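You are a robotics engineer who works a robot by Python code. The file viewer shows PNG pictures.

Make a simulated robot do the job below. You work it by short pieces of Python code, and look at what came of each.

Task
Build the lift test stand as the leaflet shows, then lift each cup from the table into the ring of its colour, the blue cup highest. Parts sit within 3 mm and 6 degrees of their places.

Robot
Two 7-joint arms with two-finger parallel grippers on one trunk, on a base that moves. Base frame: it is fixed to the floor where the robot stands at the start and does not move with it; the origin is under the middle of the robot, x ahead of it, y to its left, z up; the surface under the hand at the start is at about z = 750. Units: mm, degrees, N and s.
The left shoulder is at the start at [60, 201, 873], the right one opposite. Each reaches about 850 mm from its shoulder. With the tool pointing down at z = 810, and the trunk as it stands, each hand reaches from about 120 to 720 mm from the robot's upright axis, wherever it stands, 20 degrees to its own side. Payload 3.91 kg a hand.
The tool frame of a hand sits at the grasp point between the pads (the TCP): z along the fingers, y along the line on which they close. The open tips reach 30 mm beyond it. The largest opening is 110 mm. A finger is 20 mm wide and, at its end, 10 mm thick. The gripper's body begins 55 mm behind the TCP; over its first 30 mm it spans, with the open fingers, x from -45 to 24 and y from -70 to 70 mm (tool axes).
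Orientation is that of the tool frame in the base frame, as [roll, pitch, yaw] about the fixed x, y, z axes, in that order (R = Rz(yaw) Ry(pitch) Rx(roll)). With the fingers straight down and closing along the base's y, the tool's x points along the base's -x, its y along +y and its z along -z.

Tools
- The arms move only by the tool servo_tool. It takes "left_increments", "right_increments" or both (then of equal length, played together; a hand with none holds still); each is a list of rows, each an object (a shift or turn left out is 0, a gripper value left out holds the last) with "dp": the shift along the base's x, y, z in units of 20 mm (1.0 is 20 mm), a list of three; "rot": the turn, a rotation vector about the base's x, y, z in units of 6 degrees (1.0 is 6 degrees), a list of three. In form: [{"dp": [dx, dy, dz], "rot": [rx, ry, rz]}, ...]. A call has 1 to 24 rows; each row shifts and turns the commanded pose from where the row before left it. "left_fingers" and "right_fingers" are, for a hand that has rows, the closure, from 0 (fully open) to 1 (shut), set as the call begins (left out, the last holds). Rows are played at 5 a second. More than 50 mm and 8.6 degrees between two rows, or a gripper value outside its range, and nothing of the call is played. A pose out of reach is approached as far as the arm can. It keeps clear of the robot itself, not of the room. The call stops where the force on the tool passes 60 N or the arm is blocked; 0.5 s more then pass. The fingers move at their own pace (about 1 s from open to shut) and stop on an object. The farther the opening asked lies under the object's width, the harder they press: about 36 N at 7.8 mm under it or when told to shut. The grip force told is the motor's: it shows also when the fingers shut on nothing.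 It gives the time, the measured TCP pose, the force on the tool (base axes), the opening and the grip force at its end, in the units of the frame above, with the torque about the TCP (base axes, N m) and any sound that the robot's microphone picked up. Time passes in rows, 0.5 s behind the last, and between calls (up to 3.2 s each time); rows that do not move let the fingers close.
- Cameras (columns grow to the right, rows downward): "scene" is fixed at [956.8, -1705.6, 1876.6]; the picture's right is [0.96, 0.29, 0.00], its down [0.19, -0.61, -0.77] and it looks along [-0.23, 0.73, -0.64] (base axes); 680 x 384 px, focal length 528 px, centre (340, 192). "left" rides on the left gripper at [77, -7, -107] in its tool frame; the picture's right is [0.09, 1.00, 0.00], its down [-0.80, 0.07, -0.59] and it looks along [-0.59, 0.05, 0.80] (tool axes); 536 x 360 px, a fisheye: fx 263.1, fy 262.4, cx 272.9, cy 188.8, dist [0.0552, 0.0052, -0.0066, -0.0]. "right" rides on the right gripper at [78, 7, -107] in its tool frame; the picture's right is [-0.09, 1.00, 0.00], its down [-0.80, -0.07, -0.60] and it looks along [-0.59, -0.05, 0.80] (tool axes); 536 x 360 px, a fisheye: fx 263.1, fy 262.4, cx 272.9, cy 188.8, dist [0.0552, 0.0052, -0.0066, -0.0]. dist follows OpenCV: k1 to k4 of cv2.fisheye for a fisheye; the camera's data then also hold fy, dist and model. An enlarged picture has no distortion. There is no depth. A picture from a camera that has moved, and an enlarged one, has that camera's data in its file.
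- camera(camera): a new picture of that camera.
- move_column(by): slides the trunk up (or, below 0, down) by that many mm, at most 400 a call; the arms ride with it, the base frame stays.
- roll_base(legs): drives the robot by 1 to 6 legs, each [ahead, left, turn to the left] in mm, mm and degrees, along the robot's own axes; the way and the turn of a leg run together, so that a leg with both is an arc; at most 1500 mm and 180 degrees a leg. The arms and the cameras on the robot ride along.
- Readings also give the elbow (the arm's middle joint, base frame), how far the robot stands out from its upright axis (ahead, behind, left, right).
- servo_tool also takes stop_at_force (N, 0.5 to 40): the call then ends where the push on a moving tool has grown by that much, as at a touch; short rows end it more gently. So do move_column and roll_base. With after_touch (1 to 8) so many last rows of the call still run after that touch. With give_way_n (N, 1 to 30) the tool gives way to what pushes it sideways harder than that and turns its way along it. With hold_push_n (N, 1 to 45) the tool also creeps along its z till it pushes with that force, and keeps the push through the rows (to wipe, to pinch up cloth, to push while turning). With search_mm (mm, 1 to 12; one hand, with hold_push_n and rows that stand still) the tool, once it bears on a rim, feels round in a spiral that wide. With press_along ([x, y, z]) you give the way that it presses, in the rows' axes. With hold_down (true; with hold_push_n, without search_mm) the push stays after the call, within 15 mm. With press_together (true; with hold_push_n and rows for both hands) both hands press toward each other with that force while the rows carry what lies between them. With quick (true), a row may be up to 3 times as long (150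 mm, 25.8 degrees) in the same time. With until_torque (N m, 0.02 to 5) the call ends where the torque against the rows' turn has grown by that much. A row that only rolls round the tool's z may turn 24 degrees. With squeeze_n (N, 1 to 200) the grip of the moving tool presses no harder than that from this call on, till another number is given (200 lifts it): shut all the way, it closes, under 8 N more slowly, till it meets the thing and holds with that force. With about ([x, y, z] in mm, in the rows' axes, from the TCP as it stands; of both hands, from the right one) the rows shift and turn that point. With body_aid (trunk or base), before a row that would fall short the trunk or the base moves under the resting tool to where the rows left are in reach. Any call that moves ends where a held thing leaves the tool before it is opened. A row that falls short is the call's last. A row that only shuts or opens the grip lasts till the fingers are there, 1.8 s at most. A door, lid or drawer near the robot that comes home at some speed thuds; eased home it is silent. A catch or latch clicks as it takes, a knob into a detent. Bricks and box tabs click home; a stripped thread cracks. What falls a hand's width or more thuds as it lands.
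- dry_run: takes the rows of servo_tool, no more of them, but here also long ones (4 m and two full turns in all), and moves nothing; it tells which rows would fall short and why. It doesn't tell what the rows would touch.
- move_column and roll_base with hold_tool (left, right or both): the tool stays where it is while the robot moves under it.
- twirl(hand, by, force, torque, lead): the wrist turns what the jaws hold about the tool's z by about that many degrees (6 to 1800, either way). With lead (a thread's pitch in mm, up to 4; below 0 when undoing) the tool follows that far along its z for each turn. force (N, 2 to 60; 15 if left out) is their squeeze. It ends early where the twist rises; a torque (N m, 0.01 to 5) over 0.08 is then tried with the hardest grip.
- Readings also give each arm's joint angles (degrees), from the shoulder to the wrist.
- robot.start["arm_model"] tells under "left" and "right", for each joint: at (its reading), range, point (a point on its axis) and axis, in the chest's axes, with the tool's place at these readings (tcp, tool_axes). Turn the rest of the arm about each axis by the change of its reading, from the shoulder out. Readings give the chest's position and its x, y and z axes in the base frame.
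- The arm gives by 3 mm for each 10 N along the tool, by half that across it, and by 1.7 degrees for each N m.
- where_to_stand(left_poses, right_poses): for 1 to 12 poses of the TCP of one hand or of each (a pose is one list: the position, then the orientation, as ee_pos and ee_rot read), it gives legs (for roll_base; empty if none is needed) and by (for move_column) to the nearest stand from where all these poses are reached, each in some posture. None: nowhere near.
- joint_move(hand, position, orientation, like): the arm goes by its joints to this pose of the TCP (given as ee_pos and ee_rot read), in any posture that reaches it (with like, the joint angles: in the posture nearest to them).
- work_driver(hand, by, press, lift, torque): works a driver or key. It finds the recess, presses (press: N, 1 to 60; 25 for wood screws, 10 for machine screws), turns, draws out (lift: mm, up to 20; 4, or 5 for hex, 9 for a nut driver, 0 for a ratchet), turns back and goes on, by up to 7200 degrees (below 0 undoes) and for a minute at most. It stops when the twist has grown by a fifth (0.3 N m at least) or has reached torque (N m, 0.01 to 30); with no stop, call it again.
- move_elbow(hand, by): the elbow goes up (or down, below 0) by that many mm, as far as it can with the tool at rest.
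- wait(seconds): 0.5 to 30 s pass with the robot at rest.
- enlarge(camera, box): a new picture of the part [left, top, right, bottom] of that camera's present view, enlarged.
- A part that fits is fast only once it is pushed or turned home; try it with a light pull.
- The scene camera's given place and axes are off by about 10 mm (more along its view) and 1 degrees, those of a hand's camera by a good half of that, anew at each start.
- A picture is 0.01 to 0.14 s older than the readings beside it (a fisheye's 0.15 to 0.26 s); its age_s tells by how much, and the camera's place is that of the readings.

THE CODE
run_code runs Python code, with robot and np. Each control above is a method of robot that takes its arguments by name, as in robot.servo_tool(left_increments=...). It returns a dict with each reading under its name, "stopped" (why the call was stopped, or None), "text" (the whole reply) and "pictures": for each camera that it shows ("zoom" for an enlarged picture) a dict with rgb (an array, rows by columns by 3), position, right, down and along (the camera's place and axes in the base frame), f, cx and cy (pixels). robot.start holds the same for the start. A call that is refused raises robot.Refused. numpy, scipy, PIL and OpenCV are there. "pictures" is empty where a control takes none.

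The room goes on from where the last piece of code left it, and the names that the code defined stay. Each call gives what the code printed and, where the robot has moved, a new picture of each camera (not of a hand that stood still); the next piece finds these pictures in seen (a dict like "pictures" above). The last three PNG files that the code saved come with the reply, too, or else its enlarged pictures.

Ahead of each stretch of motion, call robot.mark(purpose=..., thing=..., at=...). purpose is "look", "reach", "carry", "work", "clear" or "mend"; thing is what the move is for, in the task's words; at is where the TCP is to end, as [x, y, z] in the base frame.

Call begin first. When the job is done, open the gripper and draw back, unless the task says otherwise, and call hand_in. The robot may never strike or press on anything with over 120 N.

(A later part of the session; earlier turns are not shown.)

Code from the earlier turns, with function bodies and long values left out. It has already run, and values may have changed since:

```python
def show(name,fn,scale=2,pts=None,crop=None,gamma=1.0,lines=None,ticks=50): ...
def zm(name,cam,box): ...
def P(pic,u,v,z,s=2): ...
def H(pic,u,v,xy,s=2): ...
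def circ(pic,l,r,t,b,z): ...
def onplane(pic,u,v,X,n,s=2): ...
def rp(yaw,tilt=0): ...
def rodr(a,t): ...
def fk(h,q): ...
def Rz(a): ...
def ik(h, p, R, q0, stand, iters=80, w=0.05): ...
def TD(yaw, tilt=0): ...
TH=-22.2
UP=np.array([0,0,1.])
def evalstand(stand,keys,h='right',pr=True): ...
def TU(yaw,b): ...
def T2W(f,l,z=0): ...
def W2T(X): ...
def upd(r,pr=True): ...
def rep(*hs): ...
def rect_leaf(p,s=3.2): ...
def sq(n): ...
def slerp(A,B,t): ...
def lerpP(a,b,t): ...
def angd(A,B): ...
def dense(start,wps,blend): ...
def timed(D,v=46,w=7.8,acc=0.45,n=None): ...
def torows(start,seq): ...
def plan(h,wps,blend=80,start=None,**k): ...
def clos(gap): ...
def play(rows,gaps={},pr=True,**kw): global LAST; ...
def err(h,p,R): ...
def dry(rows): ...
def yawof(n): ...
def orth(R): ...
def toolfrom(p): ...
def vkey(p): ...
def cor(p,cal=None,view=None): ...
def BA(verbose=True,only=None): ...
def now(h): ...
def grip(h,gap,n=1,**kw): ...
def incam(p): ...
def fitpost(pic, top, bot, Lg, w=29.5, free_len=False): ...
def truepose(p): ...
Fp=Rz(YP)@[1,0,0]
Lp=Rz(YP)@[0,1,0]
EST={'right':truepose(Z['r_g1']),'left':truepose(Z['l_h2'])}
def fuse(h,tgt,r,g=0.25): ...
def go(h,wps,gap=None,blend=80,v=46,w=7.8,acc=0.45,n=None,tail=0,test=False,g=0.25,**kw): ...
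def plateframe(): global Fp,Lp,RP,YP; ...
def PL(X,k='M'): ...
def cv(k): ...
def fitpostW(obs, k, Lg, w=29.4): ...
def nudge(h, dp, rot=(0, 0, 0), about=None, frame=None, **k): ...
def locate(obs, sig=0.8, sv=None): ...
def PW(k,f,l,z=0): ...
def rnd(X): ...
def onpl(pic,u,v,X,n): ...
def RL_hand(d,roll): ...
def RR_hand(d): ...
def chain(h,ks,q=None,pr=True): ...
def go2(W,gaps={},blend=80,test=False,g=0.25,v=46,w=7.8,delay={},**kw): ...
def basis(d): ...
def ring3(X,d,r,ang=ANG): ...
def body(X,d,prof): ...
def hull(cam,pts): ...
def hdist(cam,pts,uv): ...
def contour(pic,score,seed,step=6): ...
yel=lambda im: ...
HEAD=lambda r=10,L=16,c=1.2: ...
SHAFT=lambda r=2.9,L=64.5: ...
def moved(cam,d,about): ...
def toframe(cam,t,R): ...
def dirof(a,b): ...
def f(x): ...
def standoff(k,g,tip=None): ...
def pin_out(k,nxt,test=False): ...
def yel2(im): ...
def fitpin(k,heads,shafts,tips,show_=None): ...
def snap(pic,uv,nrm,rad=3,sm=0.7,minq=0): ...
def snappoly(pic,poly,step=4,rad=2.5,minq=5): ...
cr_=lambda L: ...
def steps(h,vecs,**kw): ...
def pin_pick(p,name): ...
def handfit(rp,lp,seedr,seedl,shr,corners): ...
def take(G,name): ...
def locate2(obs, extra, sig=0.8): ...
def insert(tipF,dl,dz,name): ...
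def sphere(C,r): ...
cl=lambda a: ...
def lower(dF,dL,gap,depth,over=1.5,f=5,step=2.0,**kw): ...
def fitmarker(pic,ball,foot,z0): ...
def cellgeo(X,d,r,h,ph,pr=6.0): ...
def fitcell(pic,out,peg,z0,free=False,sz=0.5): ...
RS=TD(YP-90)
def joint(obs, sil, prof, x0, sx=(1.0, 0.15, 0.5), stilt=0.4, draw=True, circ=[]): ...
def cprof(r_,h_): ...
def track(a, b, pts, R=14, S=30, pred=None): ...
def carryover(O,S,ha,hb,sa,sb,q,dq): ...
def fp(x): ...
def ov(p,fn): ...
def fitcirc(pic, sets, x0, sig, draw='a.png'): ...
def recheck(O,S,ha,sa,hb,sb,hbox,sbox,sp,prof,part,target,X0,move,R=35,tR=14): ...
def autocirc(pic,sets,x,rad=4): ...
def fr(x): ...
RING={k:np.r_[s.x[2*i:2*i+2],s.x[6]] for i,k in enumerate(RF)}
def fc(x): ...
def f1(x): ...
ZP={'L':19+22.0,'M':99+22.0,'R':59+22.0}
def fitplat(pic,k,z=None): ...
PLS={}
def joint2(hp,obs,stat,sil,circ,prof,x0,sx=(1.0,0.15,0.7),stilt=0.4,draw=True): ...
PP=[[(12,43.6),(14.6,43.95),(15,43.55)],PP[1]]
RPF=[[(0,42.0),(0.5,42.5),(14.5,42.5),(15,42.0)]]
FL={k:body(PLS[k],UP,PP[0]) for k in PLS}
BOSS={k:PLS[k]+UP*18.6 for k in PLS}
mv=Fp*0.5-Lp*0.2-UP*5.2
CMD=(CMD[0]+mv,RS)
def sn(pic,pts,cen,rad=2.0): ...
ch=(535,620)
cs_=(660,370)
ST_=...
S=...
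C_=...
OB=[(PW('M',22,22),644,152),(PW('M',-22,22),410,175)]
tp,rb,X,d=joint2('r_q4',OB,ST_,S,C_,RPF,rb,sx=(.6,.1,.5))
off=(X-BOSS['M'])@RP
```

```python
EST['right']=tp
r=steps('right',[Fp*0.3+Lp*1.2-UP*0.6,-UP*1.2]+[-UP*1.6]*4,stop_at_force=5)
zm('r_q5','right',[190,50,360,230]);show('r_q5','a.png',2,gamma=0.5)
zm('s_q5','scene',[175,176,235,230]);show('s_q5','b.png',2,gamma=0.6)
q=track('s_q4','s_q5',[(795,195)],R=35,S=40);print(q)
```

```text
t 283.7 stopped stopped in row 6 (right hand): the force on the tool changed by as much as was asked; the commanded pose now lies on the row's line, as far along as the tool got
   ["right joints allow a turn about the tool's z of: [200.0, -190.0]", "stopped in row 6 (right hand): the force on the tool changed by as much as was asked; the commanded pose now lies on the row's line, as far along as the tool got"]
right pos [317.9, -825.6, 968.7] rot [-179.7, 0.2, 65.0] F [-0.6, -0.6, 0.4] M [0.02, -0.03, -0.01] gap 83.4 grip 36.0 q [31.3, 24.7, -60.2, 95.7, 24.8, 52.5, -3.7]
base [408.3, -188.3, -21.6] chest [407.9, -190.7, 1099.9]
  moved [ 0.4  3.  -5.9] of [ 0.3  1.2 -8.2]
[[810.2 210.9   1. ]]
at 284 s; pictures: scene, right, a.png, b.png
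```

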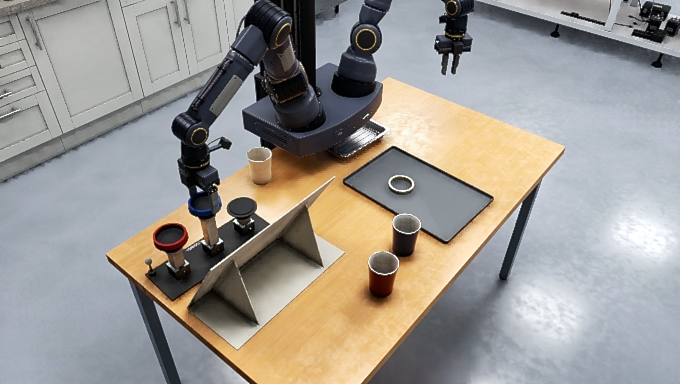

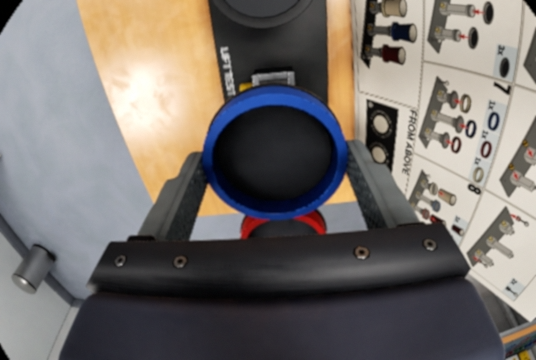

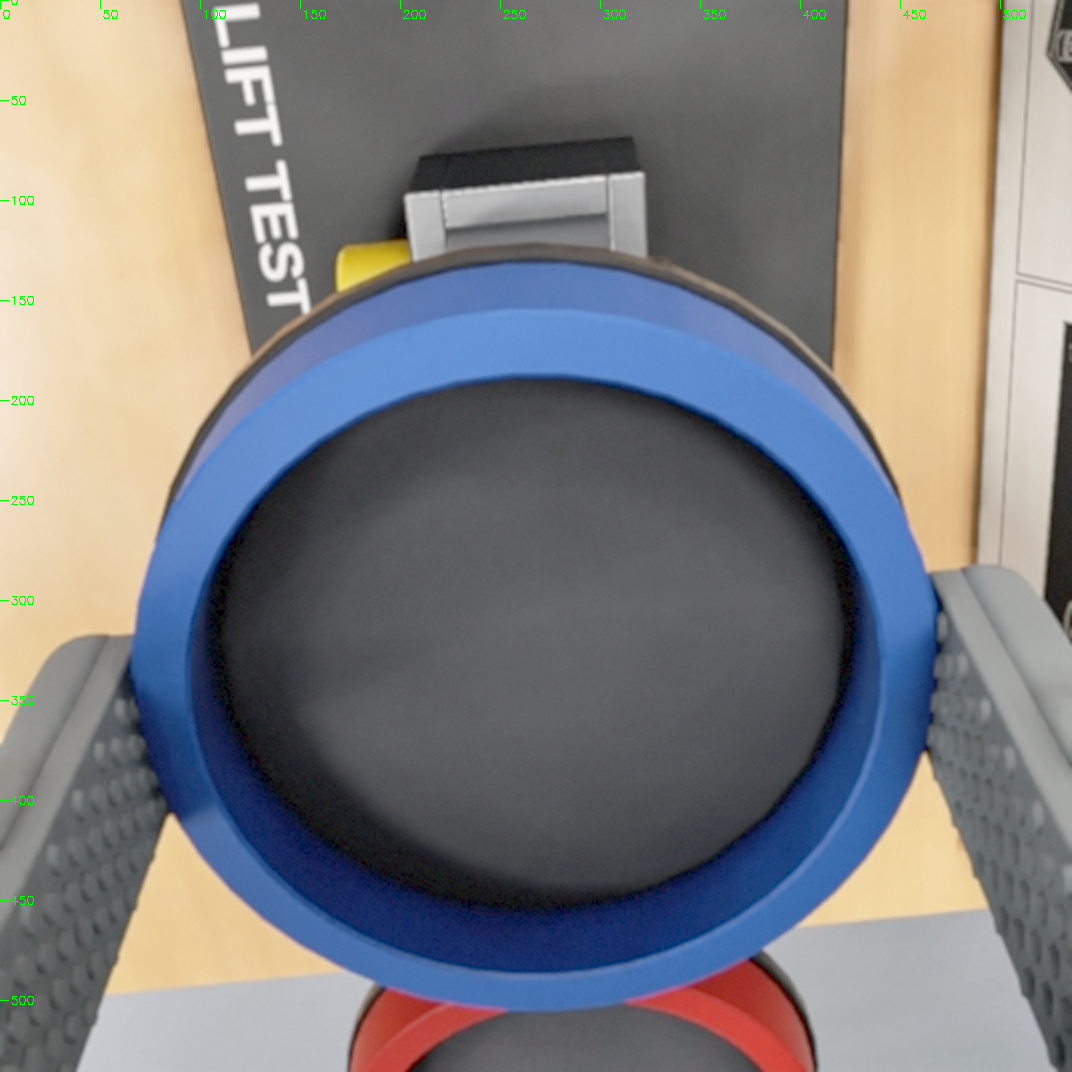

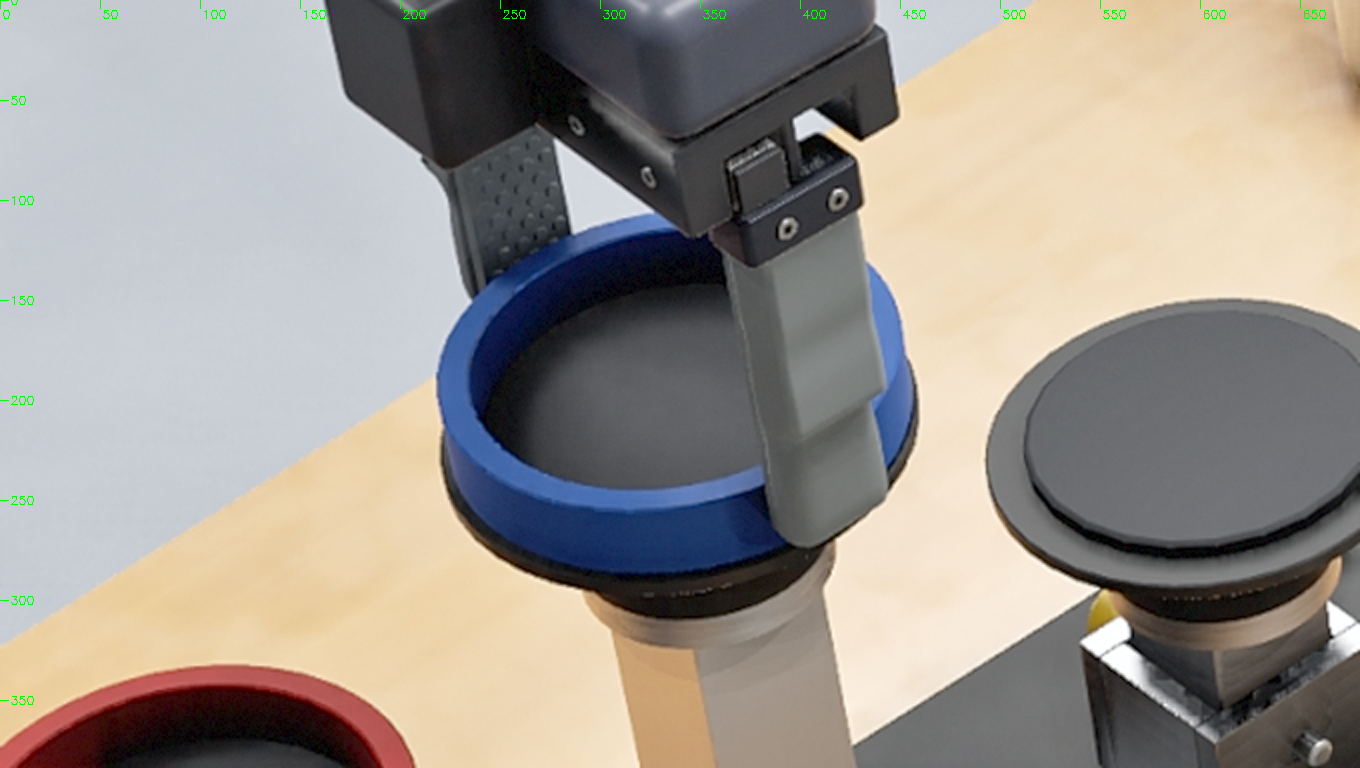

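```python
dq=q[0,:2]-(795,195)
ST_=[(FL['M'],sn('r_q5',[(535,243),(400,265),(280,331),(215,405),(700,272),(800,338),(865,415)],ch).tolist(),0.9)]
S=[('r_q5',0,S[0][2]),('s_q5',0,np.array(S[1][2])+dq)]
C_=[('r_q5',15,36.4,C_[0][3]),('s_q5',15,36.4,np.array(C_[1][3])+dq)]
OB=[(PW('M',22,22),644,171),(PW('M',-22,22),405,194)]
tp,rb,X,d=joint2('r_q5',OB,ST_,S,C_,RPF,rb,sx=(.2,.1,.2),draw=False);off=(X-BOSS['M'])@RP;print(off.round(2),np.degrees(d@RP).round(2))
zm('s_q6','scene',[188,194,222,220]);show('s_q6','a.png',2,gamma=0.45)
```

```text
view [0.68, -0.78, 0.21, 0.5, -0.07, -0.01] in tool [1.12, 0.05, 34.86, -0.19, 0.32] 
res [-0.3, -0.5, 0.0, -1.1, 0.3, 0.3, 1.6, -1.8, 2.6, 0.6, -0.7, -0.2, 0.6, 0.2, 1.3, -1.5, 0.1, 3.2, -0.7, -0.6, -0.9, 0.6, 0.6, 1.7, -0.3, 0.9, 0.7, -1.0, 2.7, -1.2, -6.6, -0.4, 0.3, -0.5, 0.9, -1.0, 0.3, 4.2, -0.6, -0.0, 0.1, -0.6, -0.2, -0.5, 1.1]
[ 0.1  0.5 -2.3] [ 0.7 -0.5 57.3]
at 284 s; pictures: a.png
```

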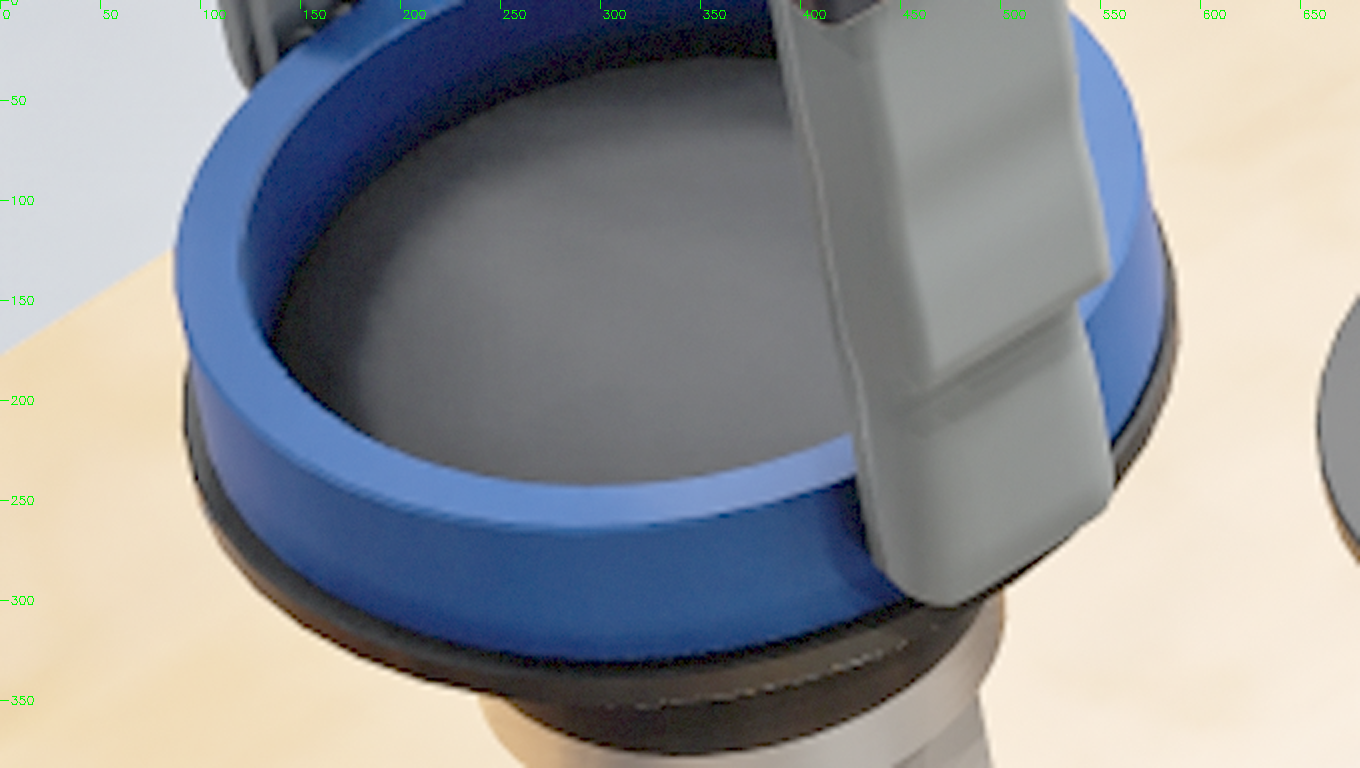

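```python
EST['right']=(tp[0]+Lp*0.4-UP*0.5,tp[1])
RING['cream']=T2W(850.4,-49.9,768.7)
t,R=EST['right'];RC=TD(TH-80)
gR=np.array([*RING['cream'][:2],788.5])
w=[(t+UP*50,R,30),(T2W(750,-300,965),TD(TH-84),140),(gR+UP*115,RC,70),(gR,RC)]
rows,seq=plan('right',w,80,start=EST['right'],v=46,w=7.8,acc=0.38,n=None)
print(len(rows),[W2T(s_[0]).round().tolist() for s_ in seq])
robot.mark(purpose='clear',thing='blue ring',at=(t+UP*50).round(1).tolist())
grip('right',100)
robot.mark(purpose='reach',thing='cream ring',at=gR.round(1).tolist())
r=go('right',w,g=0,acc=0.38)
zm('r_s1','right',[150,40,400,260]);show('r_s1','a.png',2,gamma=0.8)
zm('s_s0','scene',[180,184,230,228]);show('s_s0','b.png',2,gamma=0.5)
```

```text
20 [[606.0, -645.0, 977.0], [607.0, -643.0, 1003.0], [621.0, -609.0, 1013.0], [638.0, -568.0, 1007.0], [655.0, -527.0, 1000.0], [673.0, -485.0, 994.0], [690.0, -444.0, 987.0], [707.0, -402.0, 981.0], [724.0, -361.0, 974.0], [741.0, -320.0, 966.0], [758.0, -278.0, 958.0], [775.0, -237.0, 949.0], [792.0, -196.0, 939.0], [808.0, -155.0, 929.0], [825.0, -114.0, 919.0], [840.0, -76.0, 901.0], [849.0, -53.0, 864.0], [850.0, -50.0, 822.0], [850.0, -50.0, 797.0], [850.0, -50.0, 788.0]]
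t 285.0 stopped None
   ["right joints allow a turn about the tool's z of: [200.0, -190.0]"]
right pos [317.3, -825.4, 968.2] rot [-179.7, 0.2, 65.0] F [0.9, 0.1, -0.3] M [0.03, -0.02, 0.02] gap 99.7 grip 0.1 q [31.3, 24.7, -60.2, 95.8, 24.8, 52.4, -3.8]
base [408.2, -188.3, -21.6] chest [407.9, -190.7, 1100.0]
t 290.2 stopped None
   ["right joints allow a turn about the tool's z of: [120.0, -330.0]"]
right pos [768.5, -367.1, 787.7] rot [179.9, 0.5, 78.0] F [0.0, 1.0, -0.6] M [-0.02, 0.03, -0.01] gap 99.7 grip 0.1 q [-38.4, 67.3, -22.1, 105.8, 6.6, 18.2, 101.7]
base [408.3, -188.3, -21.6] chest [409.8, -189.5, 1099.7]
  err [-0.   0.4 -0.8] [-0.51, 0.01, 0.2]
at 290 s; pictures: scene, right, a.png, b.png
```

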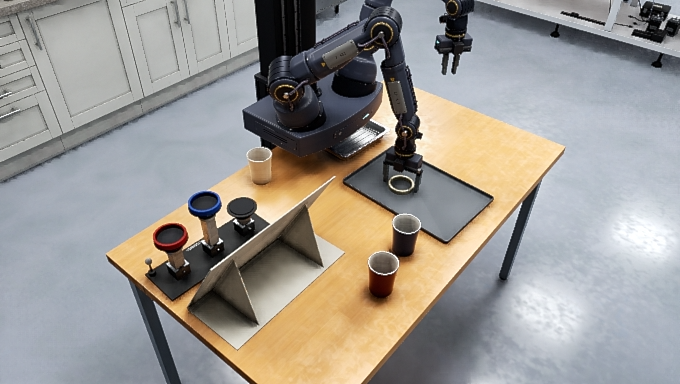

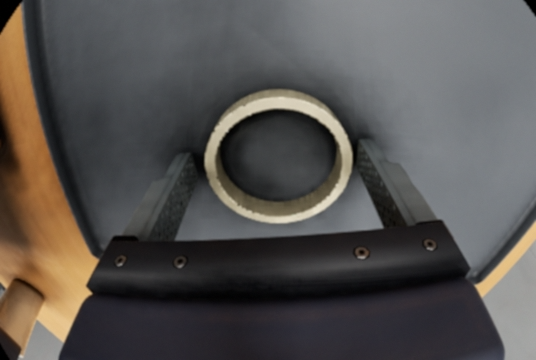

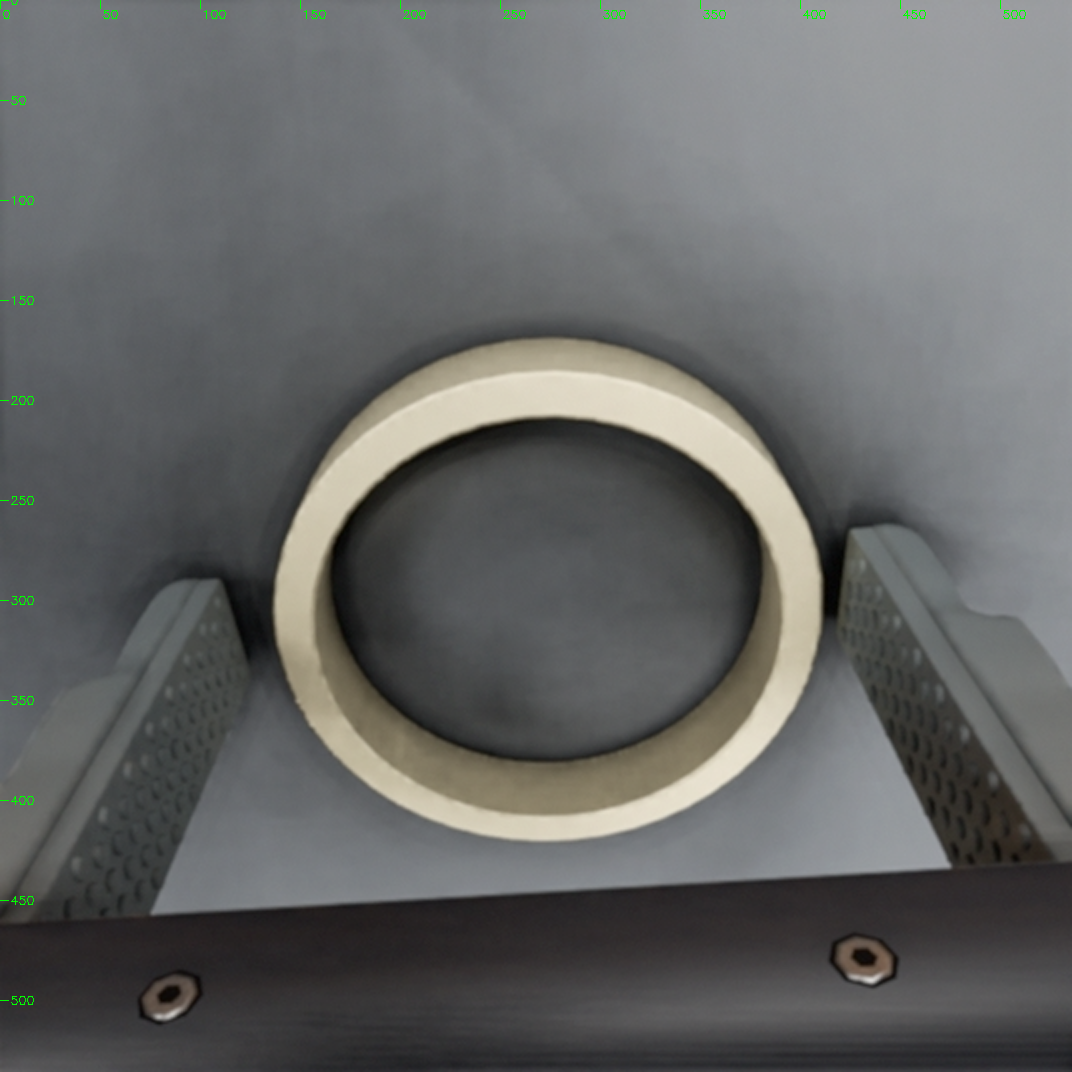

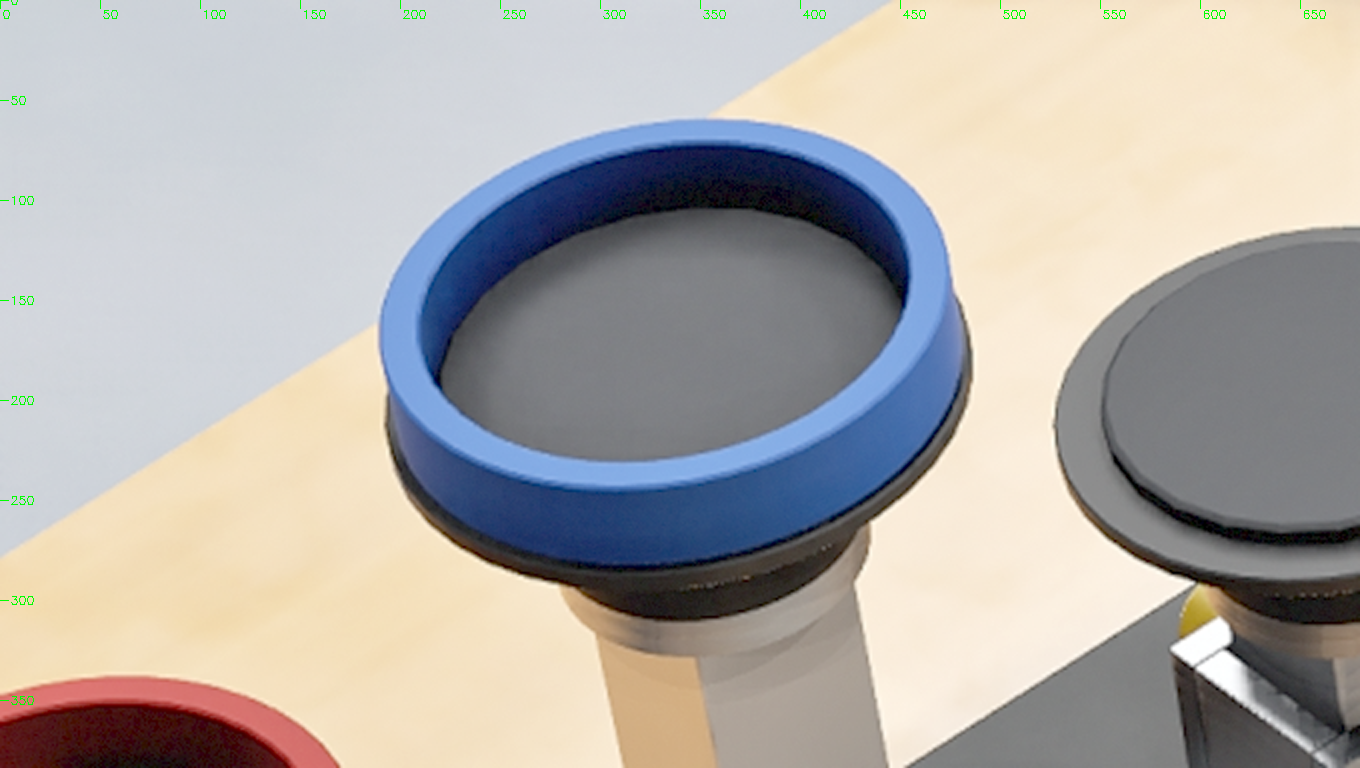

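```python
grip('right',0)
zm('r_s2','right',[180,70,370,240]);show('r_s2','a.png',2,gamma=0.9)
```

```text
t 291.4 stopped None
   ["right joints allow a turn about the tool's z of: [120.0, -330.0]"]
right pos [768.7, -366.9, 787.7] rot [179.9, 0.5, 78.1] F [0.0, -0.7, 1.9] M [0.0, 0.06, 0.01] gap 83.8 grip 35.9 q [-38.4, 67.3, -22.1, 105.9, 6.6, 18.2, 101.7]
base [408.3, -188.3, -21.6] chest [409.7, -189.5, 1099.7]
at 291 s; pictures: scene, right, a.png
```

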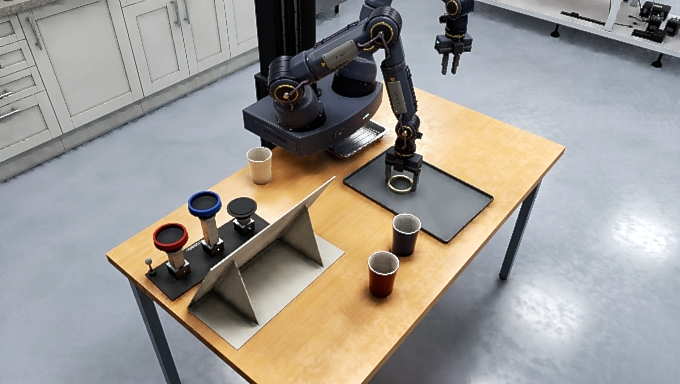

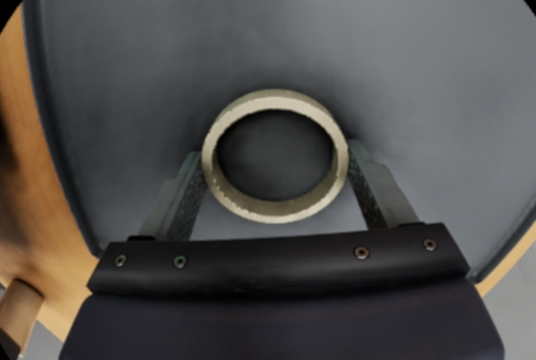

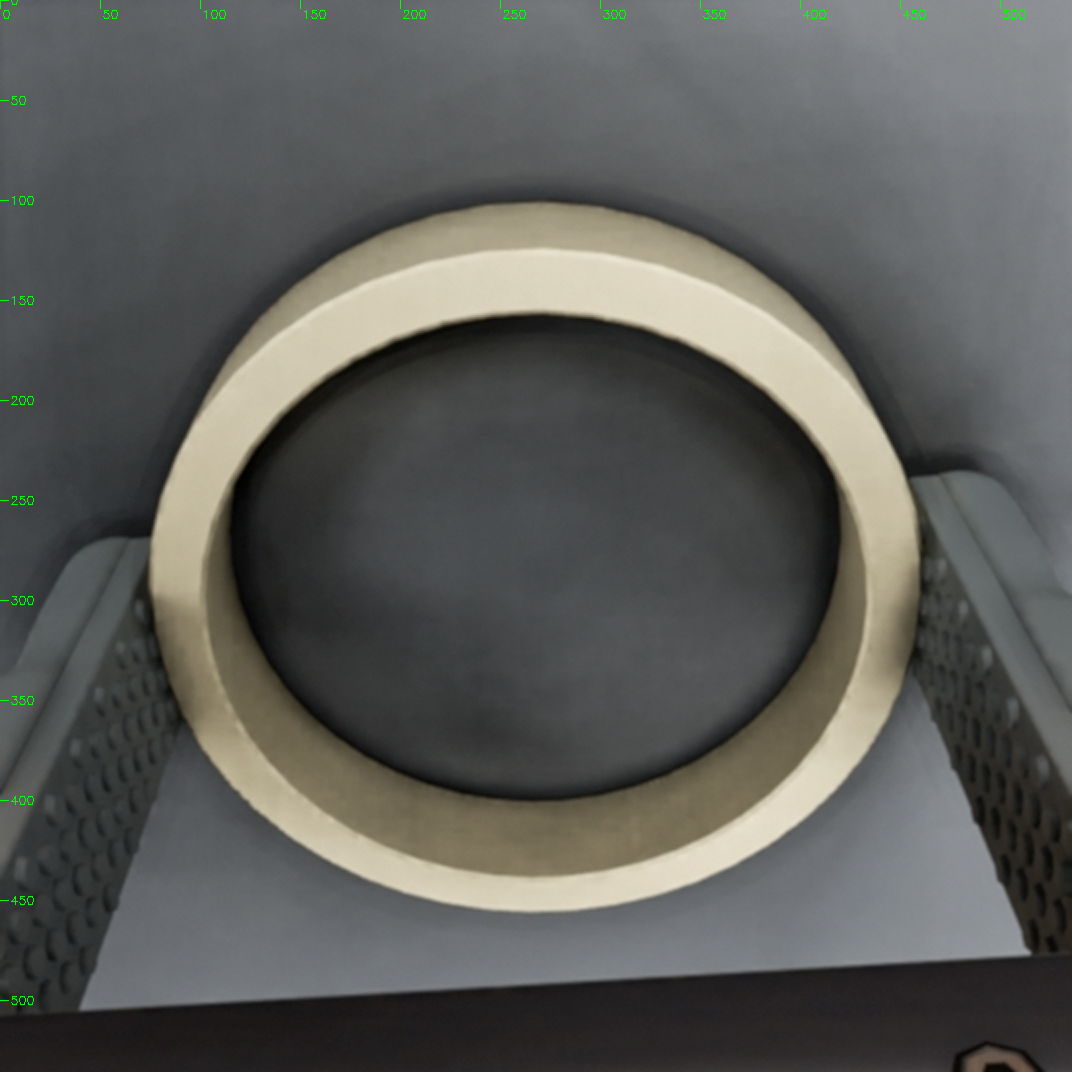

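```python
x=fitcirc('r_s2',[(15,42.4,[(540,248),(540,912),(149,580),(920,572)]),(15,36.3,[(540,315),(540,877),(205,588),(868,582)]),(0.3,42.4,[(540,201)])],[0,0,34],[5,.5,1.0,.3,.1,.1,.1],draw=None)
rb=x[:3]+np.array([0,0,0.1])
t,R=EST['right']
hv=BOSS['L']+UP*6-RS@rb
w=[(t+UP*115,R,75),(T2W(750,-295,945),TD(TH-84),120),(np.array([hv[0],hv[1],960]),RS,48),(hv,RS)]
robot.mark(purpose='carry',thing='cream ring onto the left platter',at=(hv-UP*9.4).round(1).tolist())
r=go('right',w,g=0,acc=0.4,tail=1)
CMD=(hv.copy(),RS)
zm('r_s3','right',[160,10,390,240]);show('r_s3','a.png',2,gamma=0.6)
zm('s_s3','scene',[212,178,272,232]);show('s_s3','b.png',2,gamma=0.8)
```

```text
in tool [-0.03, -0.03, 33.19, -0.17, 42.33, 36.31, 42.47] [0.4, 0.3, 0.0, -1.6, -1.4, -0.3, 0.2, 1.8, 1.0, -0.0, -0.1, -0.8, -0.6, -0.7, 0.1, 0.7]
t 296.2 stopped None
   ["right joints allow a turn about the tool's z of: [210.0, -240.0]"]
right pos [367.3, -721.6, 896.6] rot [-179.9, 0.3, 65.0] F [-0.3, -0.4, -0.6] M [-0.02, 0.01, 0.02] gap 83.8 grip 36.0 q [29.1, 20.2, -49.5, 121.1, 21.8, 27.1, 1.6]
base [408.2, -188.3, -21.6] chest [407.7, -190.7, 1100.7]
  err [ 0.3 -0.5  0.5] [-0.23, 0.22, 0.22]
at 296 s; pictures: scene, right, a.png, b.png
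```

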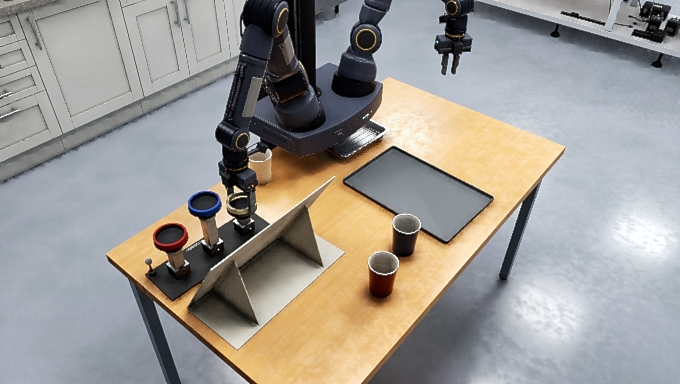

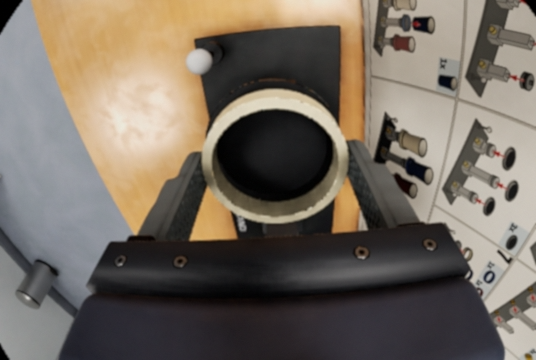

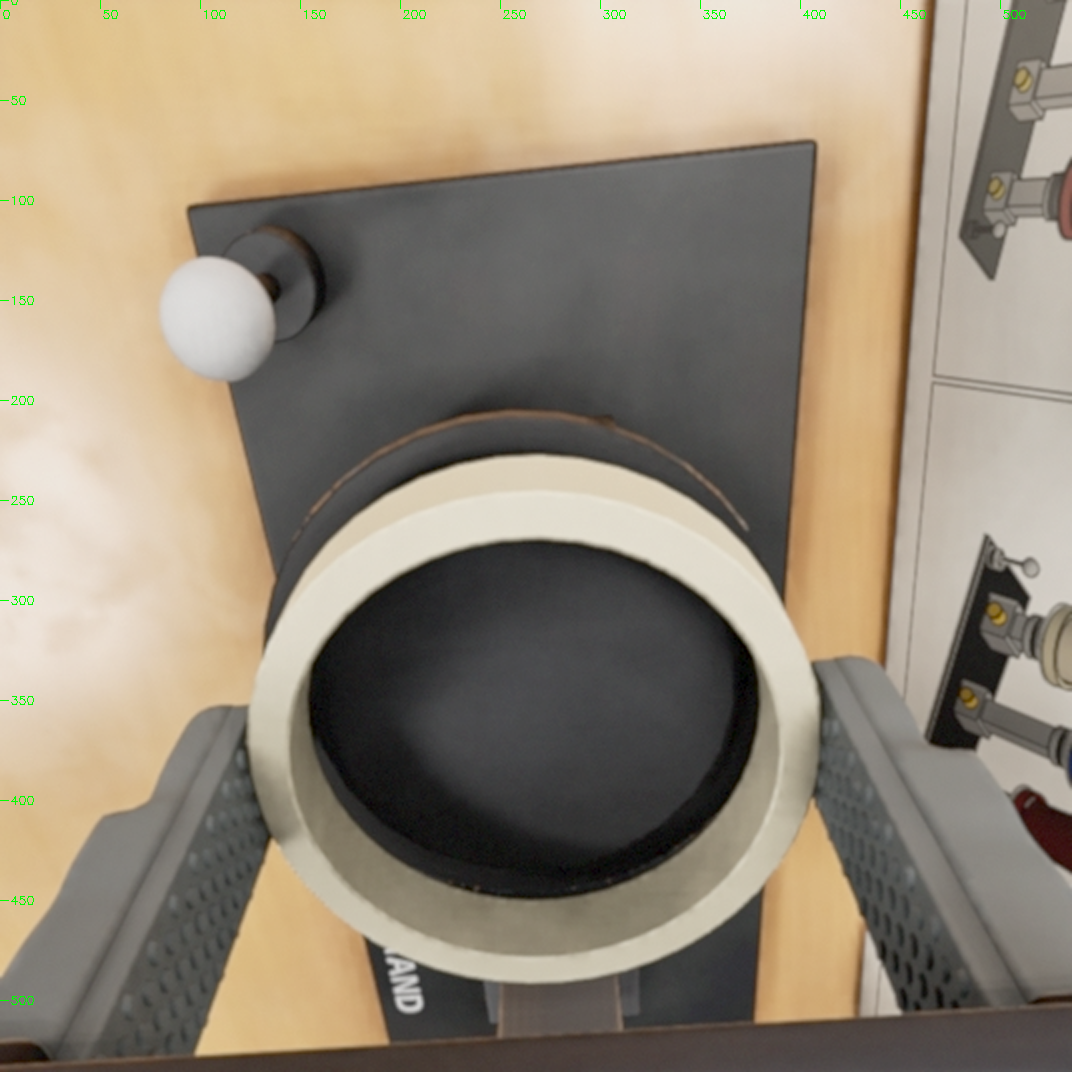

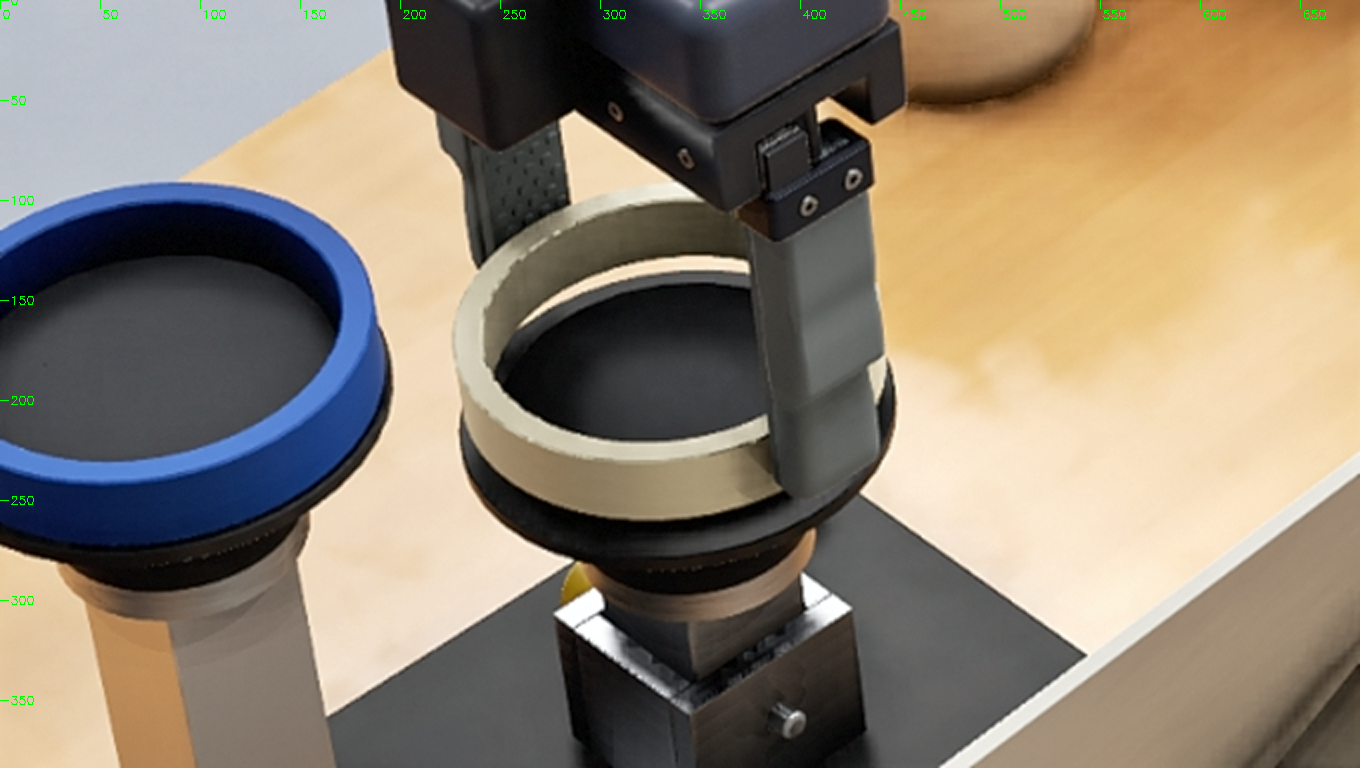

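```python
ST_=[(FL['L'],[(520,408),(400,438),(315,507),(275,585),(670,450),(745,520),(535,893)],0.9)]
S=[('r_s3',0,[(535,454),(535,983),(248,740),(820,730),(330,905),(745,903),(400,485),(680,487)]),('s_s3',0,[(453,342),(467,432),(660,520),(540,494),(888,360),(620,191),(520,232)])]
C_=[('r_s3',15,36.4,[(535,540),(535,956),(291,745),(779,740)]),('r_s3',0,36.4,[(535,897)]),('s_s3',15,36.4,[(484,345),(645,441)])]
tp,rb,X,d=joint2('r_s3',[('pfl',188,209),('pbl',816,144)],ST_,S,C_,RPF,rb,sx=(.6,.1,.5));off=(X-BOSS['L'])@RP;print(off.round(2),np.degrees(d@RP).round(2))
print('commanded',((CMD[0]+tp[1]@rb-BOSS['L'])@RP).round(2))
```

```text
view [0.6, -2.95, 1.25, 0.34, -0.01, 0.05] in tool [0.27, 0.07, 33.09, -0.07, -0.03] 
res [-0.1, -1.3, -0.9, -2.1, 2.4, 2.1, 1.5, 0.2, 1.6, 1.2, 2.0, -0.6, 2.1, -0.6, -1.5, -0.7, 1.1, 0.4, 2.3, -1.2, 0.8, 1.7, -1.4, 1.5, -0.1, 0.6, -3.6, 0.1, -1.6, -1.0, -1.9, -1.1, -1.0, 0.7, -3.7, 1.6, 2.8, -0.1, 0.4, 0.5, 1.0, -0.4, -0.2, -0.1]
[ 1.4 -0.9  7.8] [ 0.1 -0.3 57.3]
commanded [0.  0.4 6.2]
at 296 s; pictures: a.png, b.png
```

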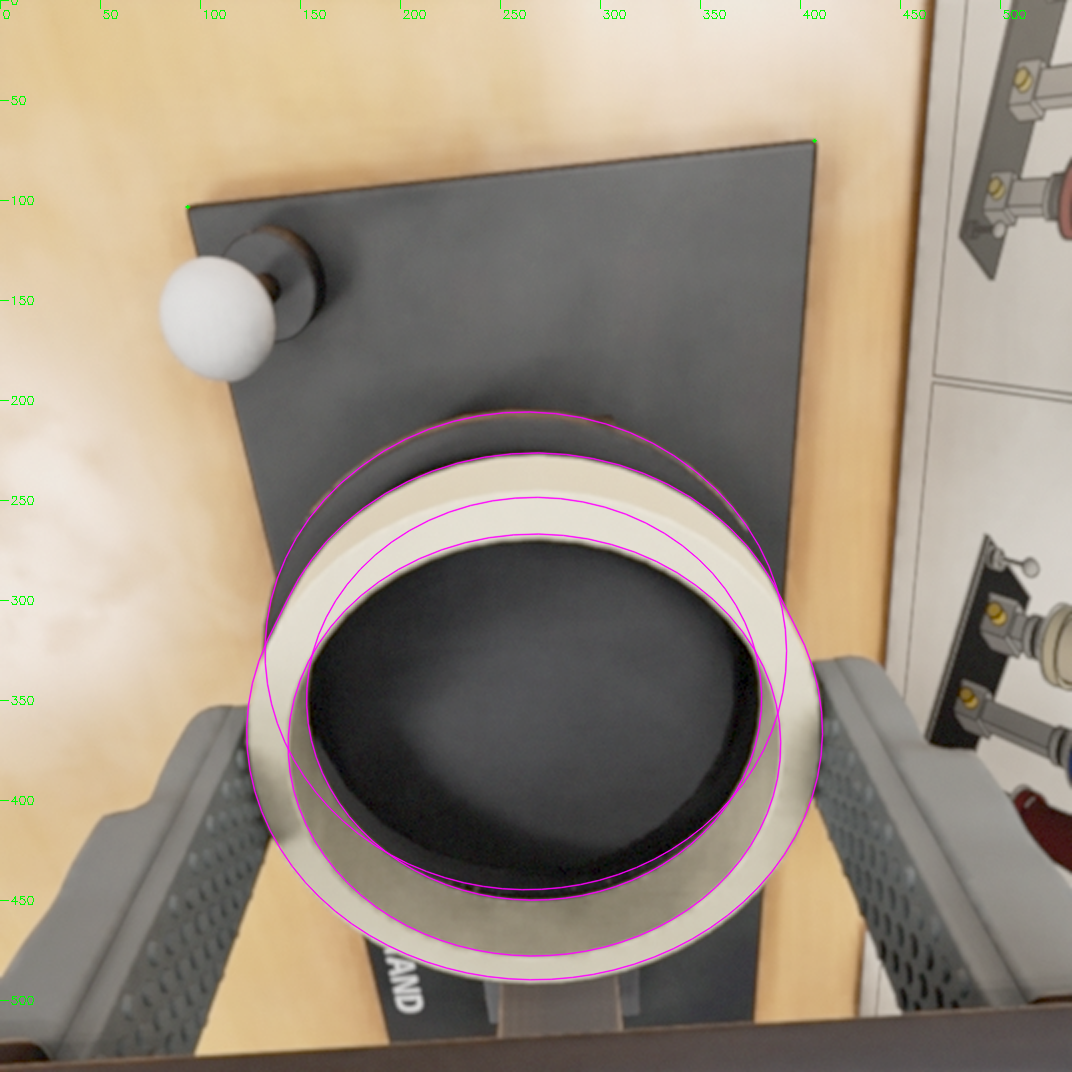

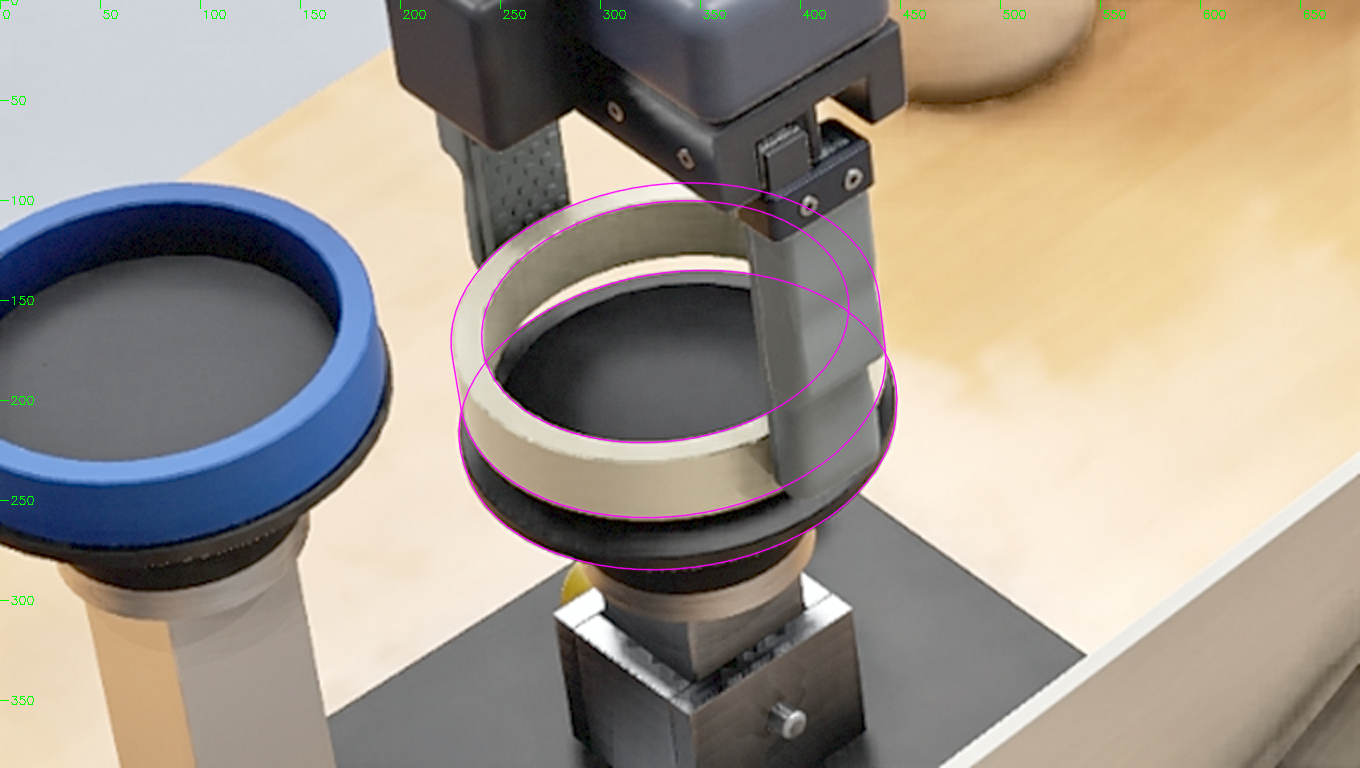

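```python
EST['right']=tp
mv=-Fp*0.3-UP*5.0
r=steps('right',[mv/3]*3,stop_at_force=5);CMD=(CMD[0]+mv,RS)
zm('r_s4','right',[160,10,390,240]);show('r_s4','a.png',2,gamma=0.6)
zm('s_s4','scene',[212,178,272,232]);show('s_s4','b.png',2,gamma=0.8)
q=track('s_s3','s_s4',[(830,190)],R=32,S=40);print(q)
qh=track('r_s3','r_s4',[(188,209),(816,144)]);print(qh)
```

```text
t 297.3 stopped None
   ["right joints allow a turn about the tool's z of: [210.0, -250.0]"]
right pos [369.1, -720.6, 890.2] rot [-179.9, 0.2, 65.0] F [-0.7, 0.0, -0.3] M [-0.03, 0.02, -0.02] gap 83.8 grip 36.5 q [30.6, 21.1, -48.0, 121.1, 23.1, 26.2, 0.4]
base [408.3, -188.3, -21.6] chest [407.8, -190.7, 1100.7]
  moved [ 0.4  2.7 -7.5] of [-0.3  0.  -5. ]
[[833.4 213.2   1. ]]
[[185.7 214.9   1. ]
 [825.4 148.3   1. ]]
at 297 s; pictures: scene, right, a.png, b.png
```

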